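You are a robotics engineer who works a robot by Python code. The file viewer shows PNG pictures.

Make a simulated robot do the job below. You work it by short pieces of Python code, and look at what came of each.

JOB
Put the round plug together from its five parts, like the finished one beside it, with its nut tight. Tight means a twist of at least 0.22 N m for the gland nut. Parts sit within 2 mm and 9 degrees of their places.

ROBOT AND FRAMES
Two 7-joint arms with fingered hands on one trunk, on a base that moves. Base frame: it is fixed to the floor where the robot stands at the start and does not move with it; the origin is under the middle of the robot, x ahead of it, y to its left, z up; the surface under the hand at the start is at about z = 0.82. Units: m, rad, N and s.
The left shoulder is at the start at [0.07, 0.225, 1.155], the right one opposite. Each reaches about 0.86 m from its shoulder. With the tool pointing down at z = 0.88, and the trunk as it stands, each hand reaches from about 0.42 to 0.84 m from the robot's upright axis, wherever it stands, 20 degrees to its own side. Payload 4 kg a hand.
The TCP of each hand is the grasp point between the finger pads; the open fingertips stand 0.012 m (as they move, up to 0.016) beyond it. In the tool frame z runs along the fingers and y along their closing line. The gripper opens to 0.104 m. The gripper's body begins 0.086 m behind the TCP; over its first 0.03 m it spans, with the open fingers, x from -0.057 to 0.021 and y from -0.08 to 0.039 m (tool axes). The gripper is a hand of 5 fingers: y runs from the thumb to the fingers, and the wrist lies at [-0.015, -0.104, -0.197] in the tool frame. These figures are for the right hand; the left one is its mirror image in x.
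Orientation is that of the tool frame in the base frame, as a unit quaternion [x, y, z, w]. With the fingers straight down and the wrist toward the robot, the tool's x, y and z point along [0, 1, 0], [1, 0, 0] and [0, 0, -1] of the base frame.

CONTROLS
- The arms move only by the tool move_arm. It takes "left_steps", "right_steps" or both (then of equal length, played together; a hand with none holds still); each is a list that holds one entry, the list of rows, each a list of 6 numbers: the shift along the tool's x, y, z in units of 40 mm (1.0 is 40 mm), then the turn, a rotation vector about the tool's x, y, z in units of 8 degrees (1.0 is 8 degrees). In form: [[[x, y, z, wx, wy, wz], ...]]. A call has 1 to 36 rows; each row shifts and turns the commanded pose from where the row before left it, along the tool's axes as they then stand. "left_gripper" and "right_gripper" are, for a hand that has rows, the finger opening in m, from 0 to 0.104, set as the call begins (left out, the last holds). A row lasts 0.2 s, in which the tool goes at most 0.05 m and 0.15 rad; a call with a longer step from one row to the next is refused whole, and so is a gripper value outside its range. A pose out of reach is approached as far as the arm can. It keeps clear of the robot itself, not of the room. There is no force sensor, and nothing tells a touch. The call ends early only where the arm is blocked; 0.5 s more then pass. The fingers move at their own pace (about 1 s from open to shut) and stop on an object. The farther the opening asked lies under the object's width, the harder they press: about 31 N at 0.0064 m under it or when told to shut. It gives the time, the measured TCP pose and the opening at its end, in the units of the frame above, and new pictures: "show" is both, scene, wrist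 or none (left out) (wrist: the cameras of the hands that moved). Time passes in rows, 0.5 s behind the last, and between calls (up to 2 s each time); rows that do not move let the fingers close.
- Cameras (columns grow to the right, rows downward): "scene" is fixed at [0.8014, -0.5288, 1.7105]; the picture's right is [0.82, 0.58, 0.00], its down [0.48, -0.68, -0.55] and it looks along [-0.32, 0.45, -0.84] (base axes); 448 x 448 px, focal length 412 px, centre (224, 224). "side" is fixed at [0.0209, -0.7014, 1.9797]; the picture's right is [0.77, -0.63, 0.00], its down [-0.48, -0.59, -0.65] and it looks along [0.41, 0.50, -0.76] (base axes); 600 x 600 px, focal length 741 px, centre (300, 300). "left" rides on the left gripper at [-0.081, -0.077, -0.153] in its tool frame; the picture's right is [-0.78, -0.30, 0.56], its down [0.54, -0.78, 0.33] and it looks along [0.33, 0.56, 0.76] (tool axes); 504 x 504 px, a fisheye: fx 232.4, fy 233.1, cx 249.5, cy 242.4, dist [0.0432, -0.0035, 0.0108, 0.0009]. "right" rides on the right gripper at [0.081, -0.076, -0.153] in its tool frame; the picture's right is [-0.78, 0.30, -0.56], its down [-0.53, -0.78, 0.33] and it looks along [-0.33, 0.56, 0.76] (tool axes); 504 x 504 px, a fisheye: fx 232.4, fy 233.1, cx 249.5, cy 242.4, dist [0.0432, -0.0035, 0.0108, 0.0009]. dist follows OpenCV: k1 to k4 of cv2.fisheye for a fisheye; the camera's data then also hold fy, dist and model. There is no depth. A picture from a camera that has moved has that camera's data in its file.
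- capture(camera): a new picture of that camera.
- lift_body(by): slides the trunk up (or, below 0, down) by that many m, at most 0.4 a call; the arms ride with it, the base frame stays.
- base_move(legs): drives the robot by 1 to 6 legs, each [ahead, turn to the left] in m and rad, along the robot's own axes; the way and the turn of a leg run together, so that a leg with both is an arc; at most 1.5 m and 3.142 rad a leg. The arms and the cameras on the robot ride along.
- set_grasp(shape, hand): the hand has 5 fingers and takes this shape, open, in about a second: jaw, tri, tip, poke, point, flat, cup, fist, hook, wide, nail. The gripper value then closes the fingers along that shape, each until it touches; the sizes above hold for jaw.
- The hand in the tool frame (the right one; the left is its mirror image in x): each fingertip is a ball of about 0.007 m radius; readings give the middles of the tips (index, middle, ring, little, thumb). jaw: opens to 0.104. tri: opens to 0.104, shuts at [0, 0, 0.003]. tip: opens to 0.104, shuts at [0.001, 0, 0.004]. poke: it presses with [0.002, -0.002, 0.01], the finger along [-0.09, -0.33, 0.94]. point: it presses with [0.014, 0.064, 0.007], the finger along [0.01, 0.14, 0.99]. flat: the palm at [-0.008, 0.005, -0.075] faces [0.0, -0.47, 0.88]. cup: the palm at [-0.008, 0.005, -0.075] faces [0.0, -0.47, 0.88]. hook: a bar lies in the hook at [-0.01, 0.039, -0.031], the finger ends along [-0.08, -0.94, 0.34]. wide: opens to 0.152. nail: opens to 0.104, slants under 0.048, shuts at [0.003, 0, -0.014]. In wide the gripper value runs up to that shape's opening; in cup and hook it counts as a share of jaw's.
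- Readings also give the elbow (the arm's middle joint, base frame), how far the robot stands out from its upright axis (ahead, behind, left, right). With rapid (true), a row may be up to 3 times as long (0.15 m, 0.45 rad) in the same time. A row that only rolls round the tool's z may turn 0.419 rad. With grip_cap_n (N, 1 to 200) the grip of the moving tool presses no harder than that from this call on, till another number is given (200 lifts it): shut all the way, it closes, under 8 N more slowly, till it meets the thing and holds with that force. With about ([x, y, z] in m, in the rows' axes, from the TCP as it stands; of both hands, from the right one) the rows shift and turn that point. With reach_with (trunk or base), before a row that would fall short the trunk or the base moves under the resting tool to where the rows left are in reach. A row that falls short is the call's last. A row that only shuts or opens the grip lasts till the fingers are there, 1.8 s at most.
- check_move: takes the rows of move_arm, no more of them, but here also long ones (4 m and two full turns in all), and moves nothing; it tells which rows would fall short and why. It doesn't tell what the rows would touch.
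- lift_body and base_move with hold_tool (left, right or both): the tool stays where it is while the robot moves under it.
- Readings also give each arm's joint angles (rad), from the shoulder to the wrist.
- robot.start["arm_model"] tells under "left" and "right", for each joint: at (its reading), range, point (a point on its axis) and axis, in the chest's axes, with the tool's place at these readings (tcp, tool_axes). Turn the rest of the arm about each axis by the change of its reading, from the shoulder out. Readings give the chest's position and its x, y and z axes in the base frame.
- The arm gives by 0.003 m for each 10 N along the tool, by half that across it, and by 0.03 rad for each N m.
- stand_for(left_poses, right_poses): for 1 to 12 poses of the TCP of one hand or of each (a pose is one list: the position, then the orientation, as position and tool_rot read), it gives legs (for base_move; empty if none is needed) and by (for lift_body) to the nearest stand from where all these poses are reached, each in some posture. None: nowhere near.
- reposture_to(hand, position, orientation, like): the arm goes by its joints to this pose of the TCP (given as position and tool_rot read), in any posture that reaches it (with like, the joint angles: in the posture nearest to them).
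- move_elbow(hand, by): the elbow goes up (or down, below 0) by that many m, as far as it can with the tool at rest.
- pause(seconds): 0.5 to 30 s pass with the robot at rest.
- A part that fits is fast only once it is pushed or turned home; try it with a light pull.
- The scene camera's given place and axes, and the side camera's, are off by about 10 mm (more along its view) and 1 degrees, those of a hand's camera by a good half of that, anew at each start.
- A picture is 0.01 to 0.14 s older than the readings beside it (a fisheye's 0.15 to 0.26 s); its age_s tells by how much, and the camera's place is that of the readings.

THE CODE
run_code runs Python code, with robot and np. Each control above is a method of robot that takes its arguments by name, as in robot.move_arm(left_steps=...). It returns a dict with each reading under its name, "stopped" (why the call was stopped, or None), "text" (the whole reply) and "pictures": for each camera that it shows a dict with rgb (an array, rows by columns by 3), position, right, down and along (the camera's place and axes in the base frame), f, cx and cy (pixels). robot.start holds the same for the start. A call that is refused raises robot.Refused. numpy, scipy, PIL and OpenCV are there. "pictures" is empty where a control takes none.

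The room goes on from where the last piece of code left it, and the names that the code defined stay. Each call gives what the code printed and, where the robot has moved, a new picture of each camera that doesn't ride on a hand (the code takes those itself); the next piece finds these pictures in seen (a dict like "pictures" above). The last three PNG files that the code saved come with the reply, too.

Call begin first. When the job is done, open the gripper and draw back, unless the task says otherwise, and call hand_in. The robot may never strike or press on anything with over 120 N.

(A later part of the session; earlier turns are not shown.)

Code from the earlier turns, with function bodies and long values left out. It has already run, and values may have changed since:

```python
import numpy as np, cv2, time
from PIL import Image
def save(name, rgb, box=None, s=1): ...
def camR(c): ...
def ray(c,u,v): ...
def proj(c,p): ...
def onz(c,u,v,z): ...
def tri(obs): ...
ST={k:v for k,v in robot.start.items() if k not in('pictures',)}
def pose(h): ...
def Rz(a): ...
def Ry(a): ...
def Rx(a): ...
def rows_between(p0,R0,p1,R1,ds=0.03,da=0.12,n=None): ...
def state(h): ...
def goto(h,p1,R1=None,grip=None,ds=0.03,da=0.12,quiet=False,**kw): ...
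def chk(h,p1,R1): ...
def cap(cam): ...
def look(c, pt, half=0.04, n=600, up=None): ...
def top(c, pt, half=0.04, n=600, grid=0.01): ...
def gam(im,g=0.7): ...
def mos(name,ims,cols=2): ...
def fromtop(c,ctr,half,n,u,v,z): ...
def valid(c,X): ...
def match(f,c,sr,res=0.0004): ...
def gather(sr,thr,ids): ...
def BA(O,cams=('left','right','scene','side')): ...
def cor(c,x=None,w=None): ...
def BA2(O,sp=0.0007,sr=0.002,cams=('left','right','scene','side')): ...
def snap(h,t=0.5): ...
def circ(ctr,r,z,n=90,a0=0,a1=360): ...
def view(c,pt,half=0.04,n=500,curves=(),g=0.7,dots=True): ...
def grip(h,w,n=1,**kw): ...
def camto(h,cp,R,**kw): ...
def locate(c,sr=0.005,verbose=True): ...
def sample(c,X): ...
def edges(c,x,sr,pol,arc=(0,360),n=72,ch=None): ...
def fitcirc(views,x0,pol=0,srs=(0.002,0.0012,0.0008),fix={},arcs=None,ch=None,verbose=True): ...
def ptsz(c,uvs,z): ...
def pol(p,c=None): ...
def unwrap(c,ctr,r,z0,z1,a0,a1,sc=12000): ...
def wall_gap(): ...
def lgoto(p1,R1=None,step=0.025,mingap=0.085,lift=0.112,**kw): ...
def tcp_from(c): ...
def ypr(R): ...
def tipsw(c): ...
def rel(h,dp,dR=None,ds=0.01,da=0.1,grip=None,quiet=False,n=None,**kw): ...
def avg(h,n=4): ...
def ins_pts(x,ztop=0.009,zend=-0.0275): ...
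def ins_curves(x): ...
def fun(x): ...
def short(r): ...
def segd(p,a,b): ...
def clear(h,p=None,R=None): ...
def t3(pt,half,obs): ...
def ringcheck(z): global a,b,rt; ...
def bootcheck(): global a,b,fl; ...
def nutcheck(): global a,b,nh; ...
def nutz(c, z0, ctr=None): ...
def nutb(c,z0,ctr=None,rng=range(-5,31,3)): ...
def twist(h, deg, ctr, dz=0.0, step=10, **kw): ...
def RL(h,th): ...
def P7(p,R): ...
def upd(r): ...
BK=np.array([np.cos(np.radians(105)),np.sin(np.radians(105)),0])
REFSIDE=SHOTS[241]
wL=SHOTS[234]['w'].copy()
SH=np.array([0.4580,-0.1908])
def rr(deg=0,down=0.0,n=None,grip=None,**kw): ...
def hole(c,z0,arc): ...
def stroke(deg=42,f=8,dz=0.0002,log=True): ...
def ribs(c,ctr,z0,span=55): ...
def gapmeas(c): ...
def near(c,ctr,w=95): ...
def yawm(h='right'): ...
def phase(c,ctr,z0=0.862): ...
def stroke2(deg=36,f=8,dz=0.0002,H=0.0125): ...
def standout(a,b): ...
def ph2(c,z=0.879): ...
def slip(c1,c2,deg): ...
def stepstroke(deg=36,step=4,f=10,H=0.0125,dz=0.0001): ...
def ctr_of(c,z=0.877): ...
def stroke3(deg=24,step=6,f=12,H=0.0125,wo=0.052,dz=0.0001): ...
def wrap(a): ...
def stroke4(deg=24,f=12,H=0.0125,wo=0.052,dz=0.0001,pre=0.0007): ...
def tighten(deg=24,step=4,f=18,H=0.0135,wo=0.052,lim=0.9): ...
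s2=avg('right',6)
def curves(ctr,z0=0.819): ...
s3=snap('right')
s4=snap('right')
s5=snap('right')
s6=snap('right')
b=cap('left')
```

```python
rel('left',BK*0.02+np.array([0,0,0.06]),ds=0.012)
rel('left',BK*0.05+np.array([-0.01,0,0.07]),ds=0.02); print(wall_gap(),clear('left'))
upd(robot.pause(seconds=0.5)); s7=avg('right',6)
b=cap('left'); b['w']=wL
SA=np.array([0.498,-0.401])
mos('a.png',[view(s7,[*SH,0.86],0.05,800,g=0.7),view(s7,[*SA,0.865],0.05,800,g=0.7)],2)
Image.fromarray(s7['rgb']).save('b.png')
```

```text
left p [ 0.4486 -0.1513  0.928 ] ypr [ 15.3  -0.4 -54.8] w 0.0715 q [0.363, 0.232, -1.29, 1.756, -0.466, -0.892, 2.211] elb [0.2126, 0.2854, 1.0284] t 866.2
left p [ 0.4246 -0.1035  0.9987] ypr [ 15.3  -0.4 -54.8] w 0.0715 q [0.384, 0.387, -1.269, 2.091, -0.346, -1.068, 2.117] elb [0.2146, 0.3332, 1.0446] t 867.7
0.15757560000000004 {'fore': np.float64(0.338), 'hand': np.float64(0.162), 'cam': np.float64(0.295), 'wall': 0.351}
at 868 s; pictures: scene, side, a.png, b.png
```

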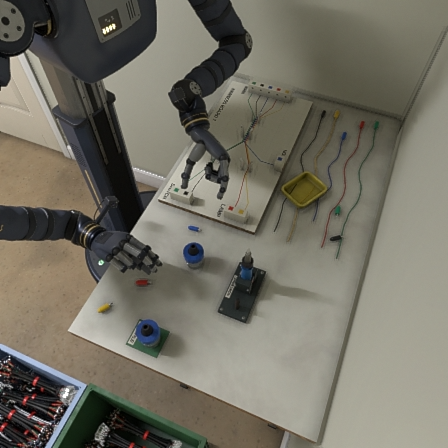

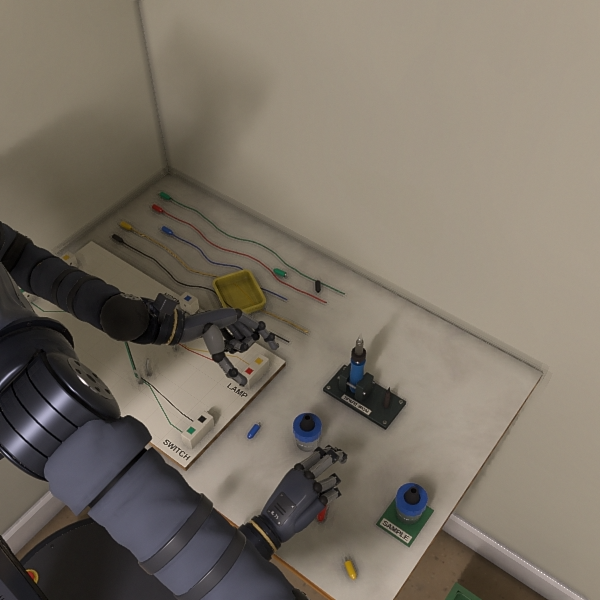

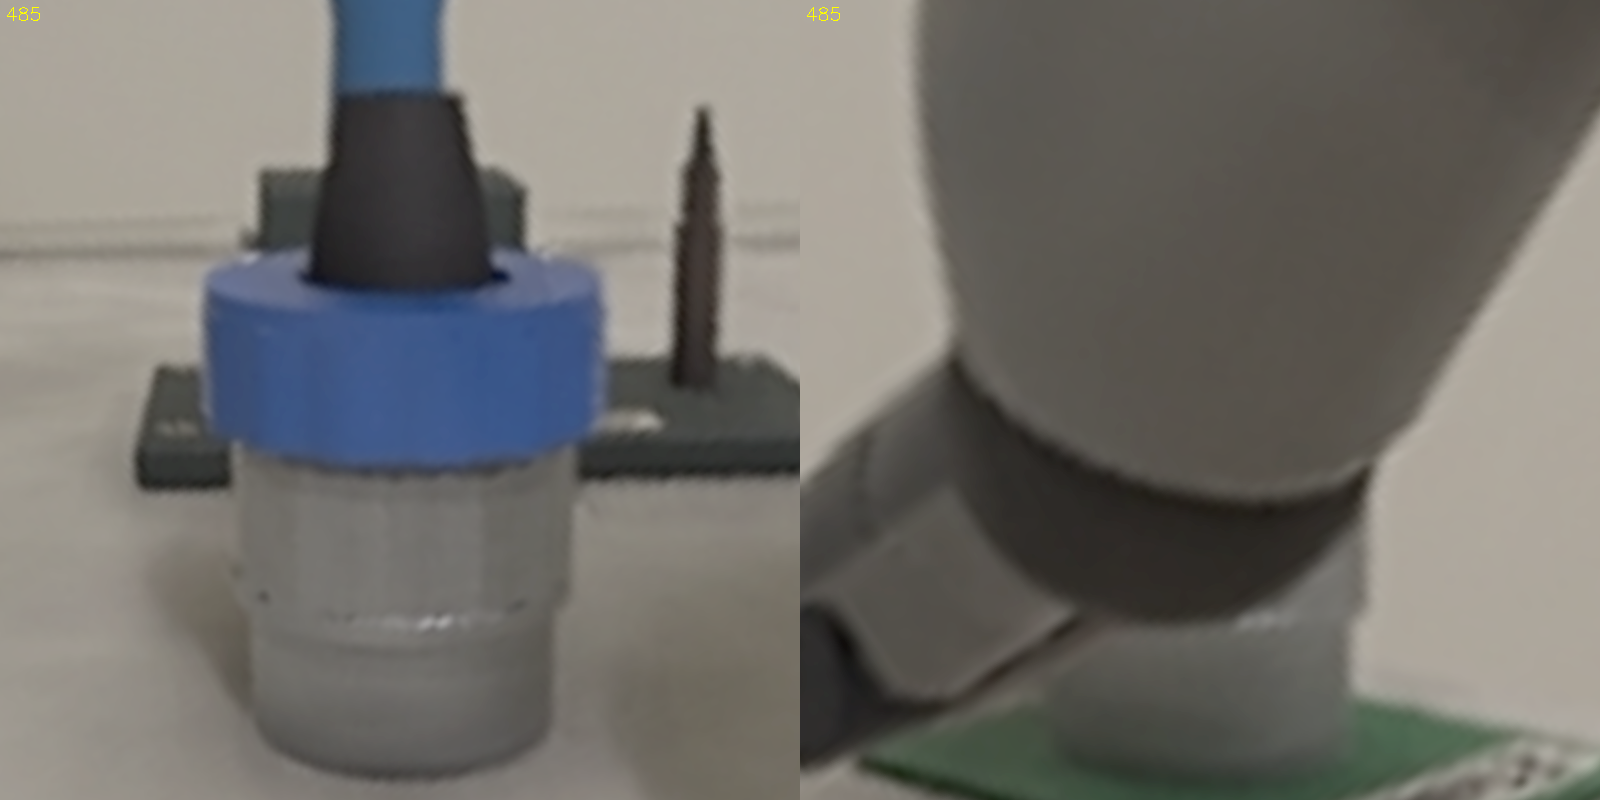

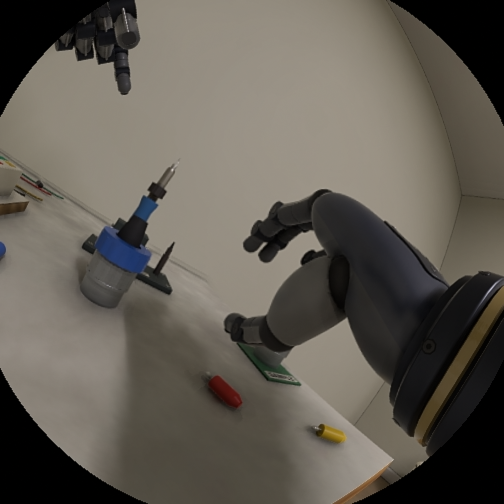

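```python
p7,R7=pose('right'); tgt=p7+np.array([*(SA-SH),0.0035]); print(tgt)
rel('right',[0,0,0.10],ds=0.02)
print(chk('right',tgt+[0,0,0.10],R7))
goto('right',tgt+[0,0,0.10],R7)
print(chk('right',tgt,R7))
c=snap('right'); Image.fromarray(c['rgb']).save('b.png')
```

```text
[ 0.4584 -0.5006  0.9091]
right p [ 0.4178 -0.2898  1.0065] ypr [  2.3 -60.3   0.3] w 0.0523 q [0.49, 1.271, -1.761, 2.126, -1.424, -1.459, 2.3] elb [0.1412, -0.5388, 1.2306] t 869.8
every row is in reach
right fingertips at the last pose, as now bent (base frame): [[0.478, -0.492, 1.036], [0.479, -0.51, 1.036], [0.409, -0.529, 1.03], [0.403, -0.54, 1.033], [0.445, -0.502, 0.978]]
err mm [ 1.1 -2.   0.9] deg [0. 0. 0.]
right p [ 0.4595 -0.5026  1.01  ] ypr [  2.3 -60.3   0.3] w 0.0523 q [0.524, 1.517, -1.66, 1.667, -1.566, -1.26, 3.007] elb [0.109, -0.5535, 1.298] t 871.9
right hand would fall short: row 3 (row 3: joint 7 at its end (1 is at the shoulder); short by 0.036 m and 0.017 rad; another posture of the arm reaches the last pose; with reach_with the robot looks for a place from which the rows are in reach)
right fingertips at the last pose, as now bent (base frame): [[0.478, -0.49, 0.935], [0.478, -0.508, 0.935], [0.408, -0.527, 0.93], [0.402, -0.539, 0.932], [0.444, -0.501, 0.877]]
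at 872 s; pictures: scene, side, b.png
```

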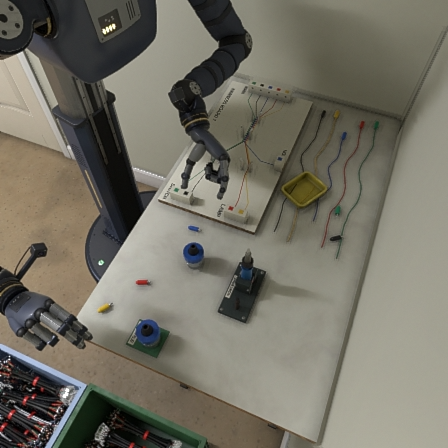

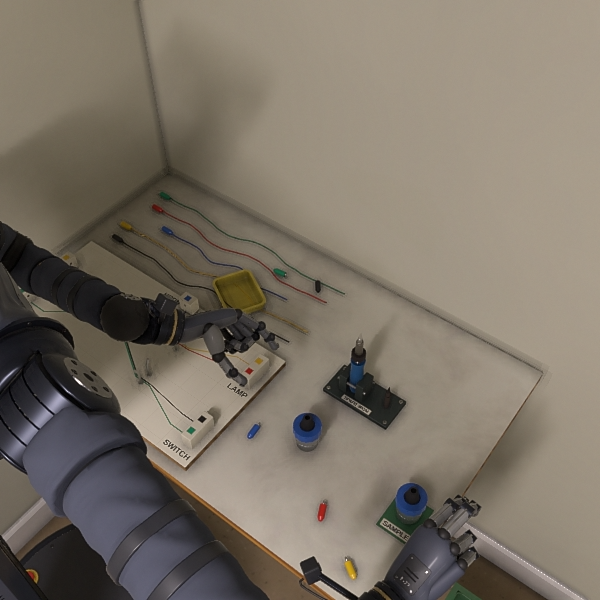

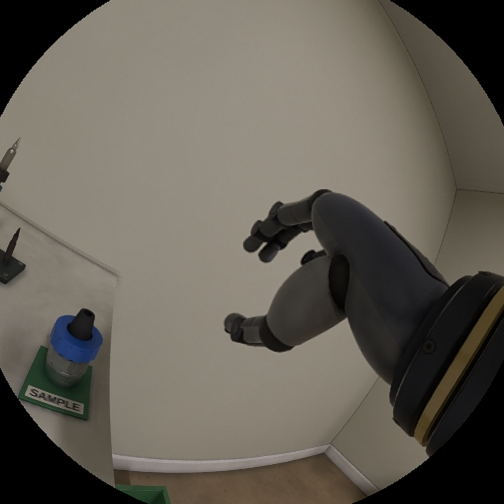

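```python
d=Rz(-30)@np.array([*(p7[:2]-SH),0]); tg=np.array([*SA,p7[2]+0.0035])+d; Rt=Rz(-30)@R7; print(tg)
t=chk('right',tg+[0,0,0.10],Rt); print(t)
assert 'every row is in reach' in t
goto('right',tg+[0,0,0.10],Rt)
t=chk('right',tg,Rt); print(t)
assert 'every row is in reach' in t
goto('right',tg,Rt,ds=0.015)
upd(robot.pause(seconds=0.5)); s8=avg('right',6)
A_=view(s7,[*SH,0.86],0.05,800,g=0.7); B_=view(s8,[*SA,0.8635],0.05,800,g=0.7)
mos('a.png',[A_,B_],2)
```

```text
[ 0.4139 -0.4675  0.9091]
every row is in reach
right fingertips at the last pose, as now bent (base frame): [[0.435, -0.468, 1.035], [0.427, -0.484, 1.035], [0.357, -0.466, 1.029], [0.346, -0.472, 1.032], [0.401, -0.46, 0.977]]
err mm [0.8 0.5 0.1] deg [-0.1  -0.1   0.19]
right p [ 0.4147 -0.467   1.0092] ypr [-27.4 -60.4   0.2] w 0.0523 q [0.499, 1.389, -1.73, 2.023, -1.054, -1.714, 2.438] elb [0.1216, -0.5457, 1.2624] t 873.8
every row is in reach
right fingertips at the last pose, as now bent (base frame): [[0.435, -0.469, 0.935], [0.426, -0.485, 0.935], [0.356, -0.466, 0.93], [0.345, -0.473, 0.932], [0.4, -0.461, 0.877]]
err mm [-0.3  1.4 -0.5] deg [-0.07 -0.15  0.11]
right p [ 0.4136 -0.4661  0.9086] ypr [-27.6 -60.4   0.3] w 0.0523 q [0.45, 1.14, -1.798, 1.677, -1.028, -1.766, 2.585] elb [0.1524, -0.5155, 1.188] t 875.8
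at 876 s; pictures: scene, side, a.png
```

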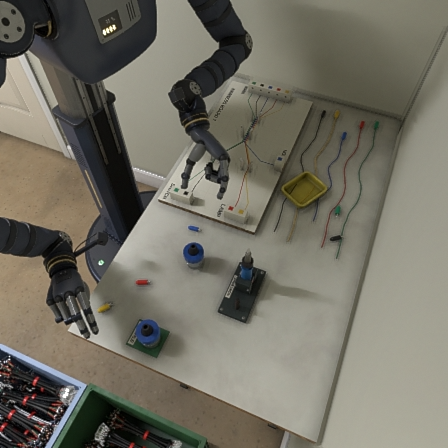

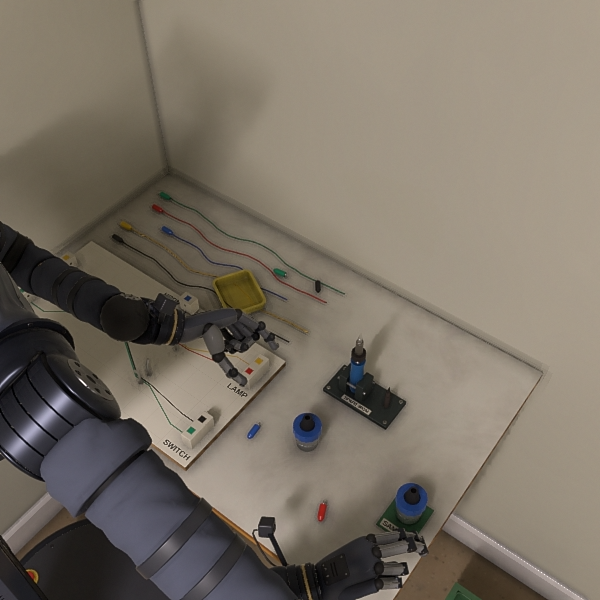

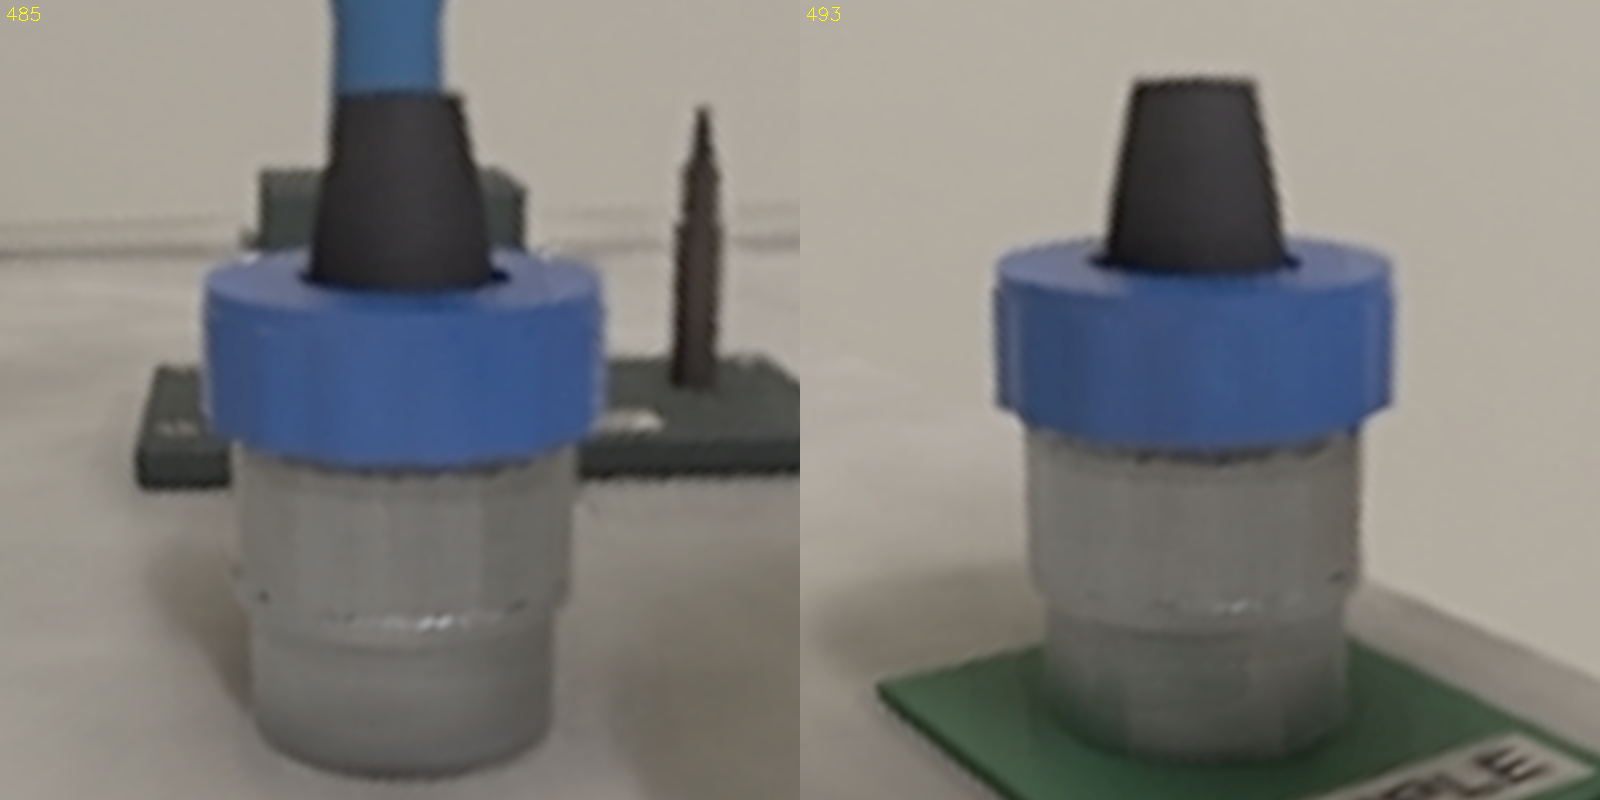

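```python
rel('right',[0,0,0.13],ds=0.02)
grip('right',0.09,n=3,grip_cap_n=200); grip('left',0.09,n=3,grip_cap_n=200); upd(robot.pause(seconds=2))
st=robot.start['pictures']; print(list(st))
sc=robot.capture(camera='scene')['pictures']['scene']['rgb']; sd=robot.capture(camera='side')['pictures']['side']['rgb']
up=lambda im,box,n=800: cv2.resize(im[box[1]:box[3],box[0]:box[2]],(n,n),interpolation=cv2.INTER_CUBIC)
mos('a.png',[up(st['scene']['rgb'],(60,60,410,410)),up(sc,(60,60,410,410))],2)
if 'side' in st: mos('b.png',[up(st['side']['rgb'],(60,150,510,600)),up(sd,(60,150,510,600))],2)
state('left'); state('right')
```

```text
right p [ 0.4135 -0.4669  1.0381] ypr [-27.4 -60.2   0.1] w 0.0523 q [0.527, 1.478, -1.709, 2.136, -1.04, -1.682, 2.391] elb [0.1142, -0.5528, 1.2827] t 878.1
['scene', 'right', 'left', 'side']
left p [ 0.4258 -0.1037  0.9967] ypr [ 15.4  -0.3 -55. ] w 0.0912 q [0.386, 0.387, -1.269, 2.096, -0.342, -1.072, 2.115] elb [0.2134, 0.3293, 1.0428] t 882.2
right p [ 0.4134 -0.467   1.038 ] ypr [-27.5 -60.2   0.2] w 0.0883 q [0.527, 1.478, -1.709, 2.136, -1.04, -1.684, 2.393] elb [0.1142, -0.5528, 1.2827] t 882.2
at 882 s; pictures: scene, side, a.png, b.png
```

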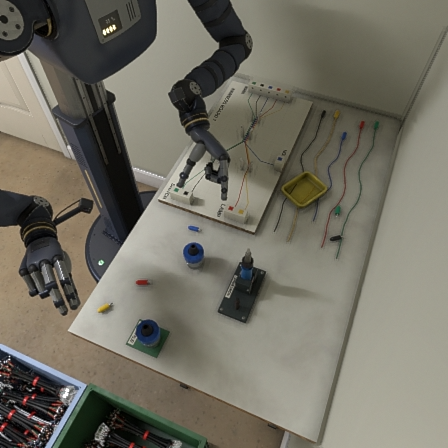

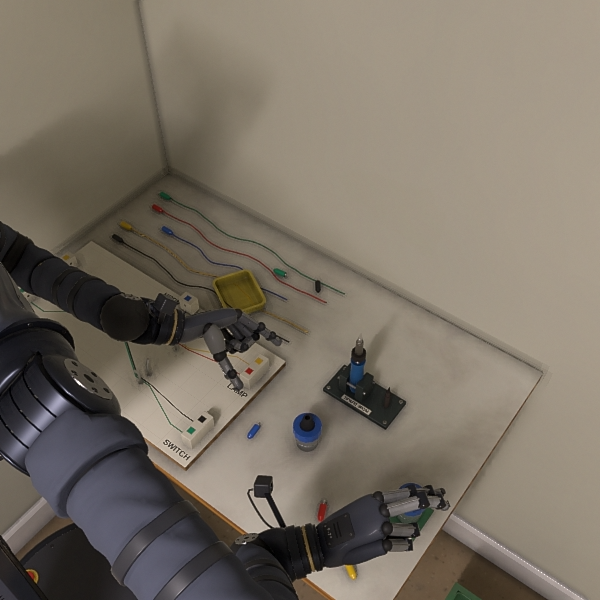

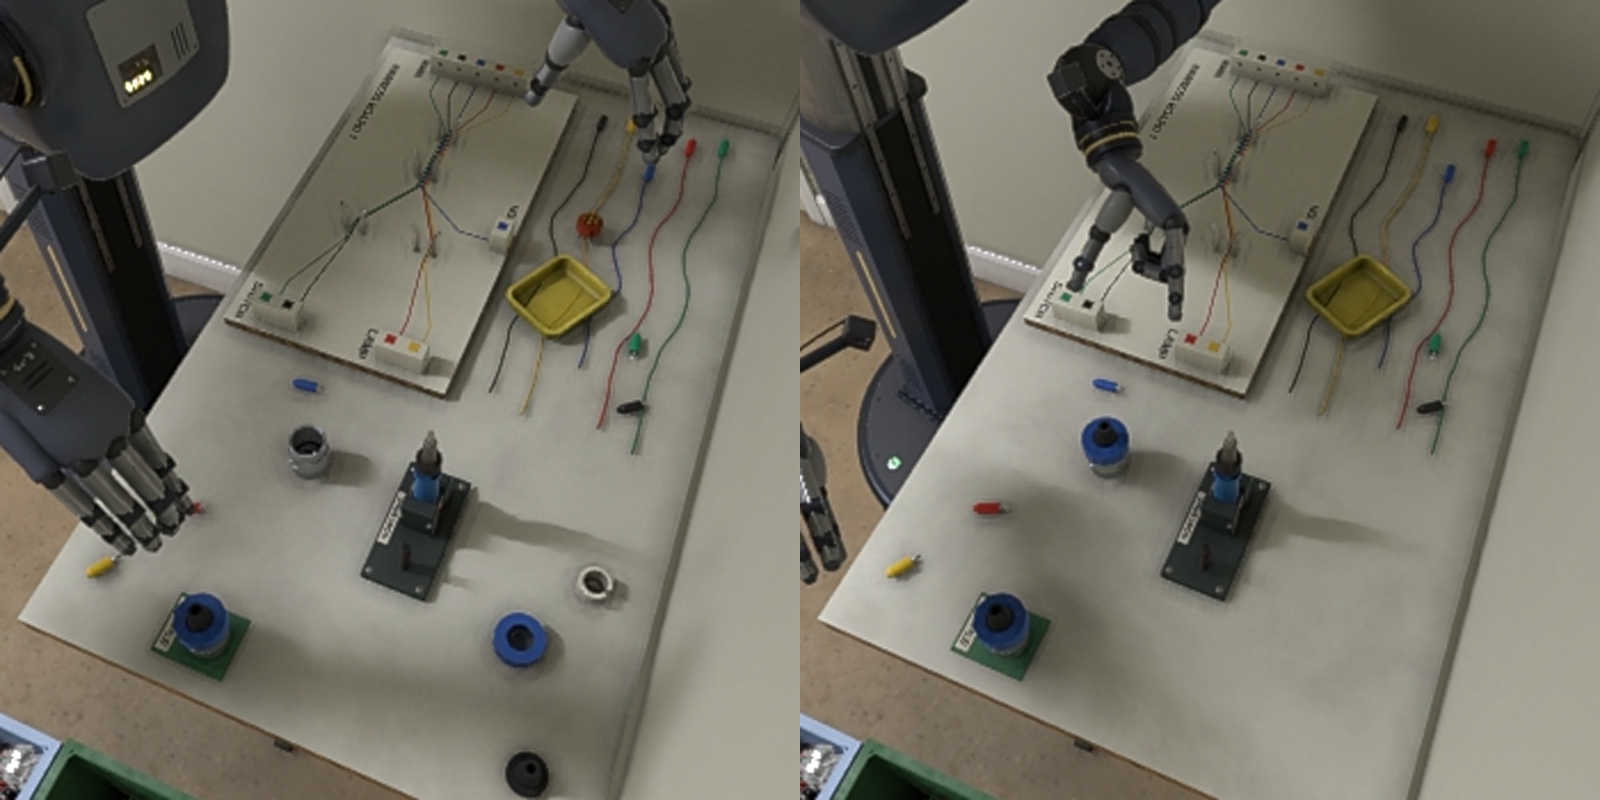

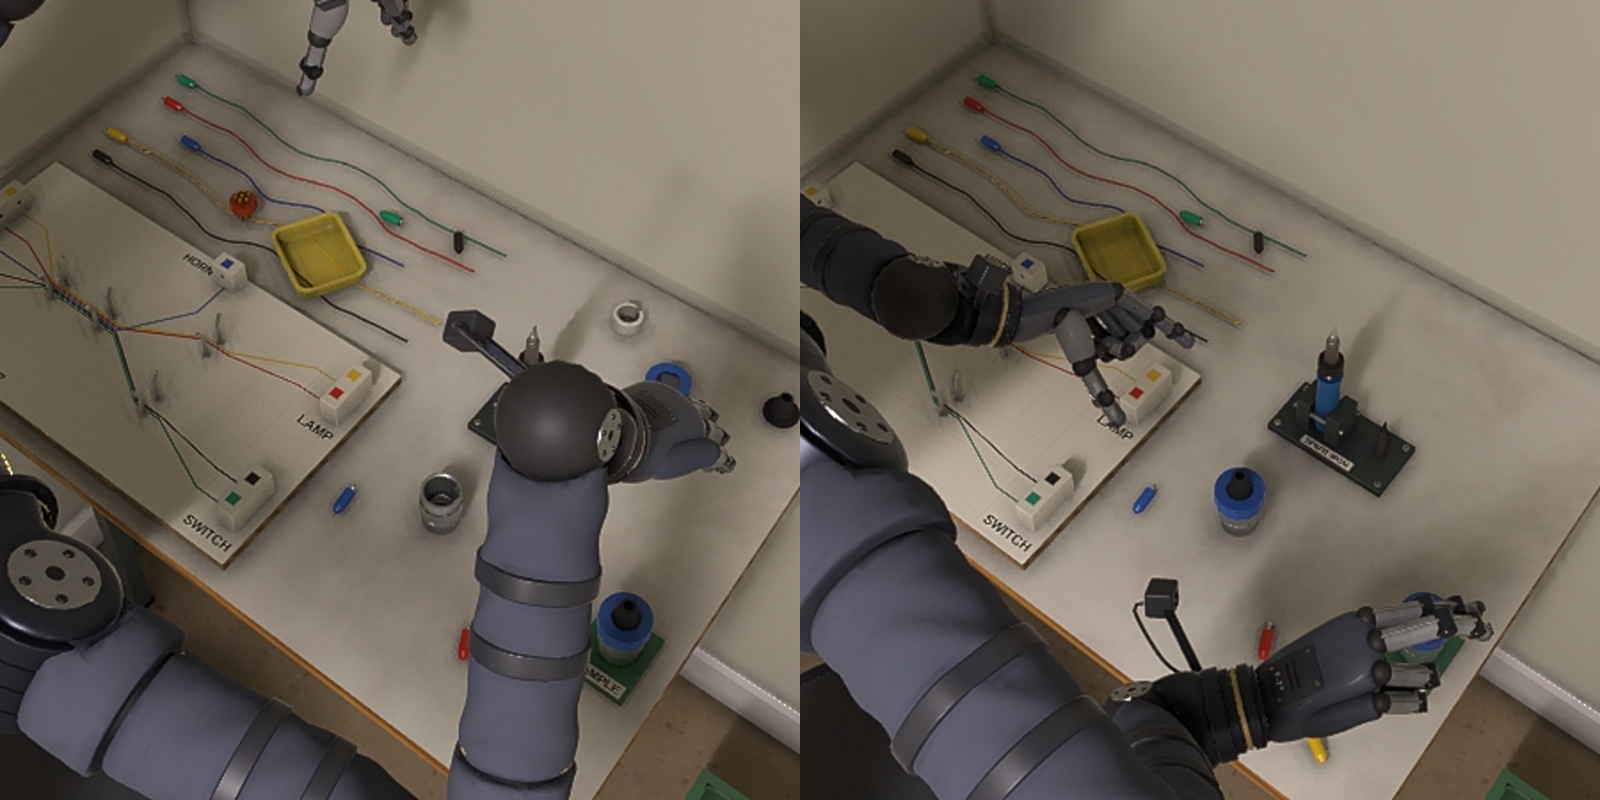

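Request:
hand_in()

```text
Handed in.
```

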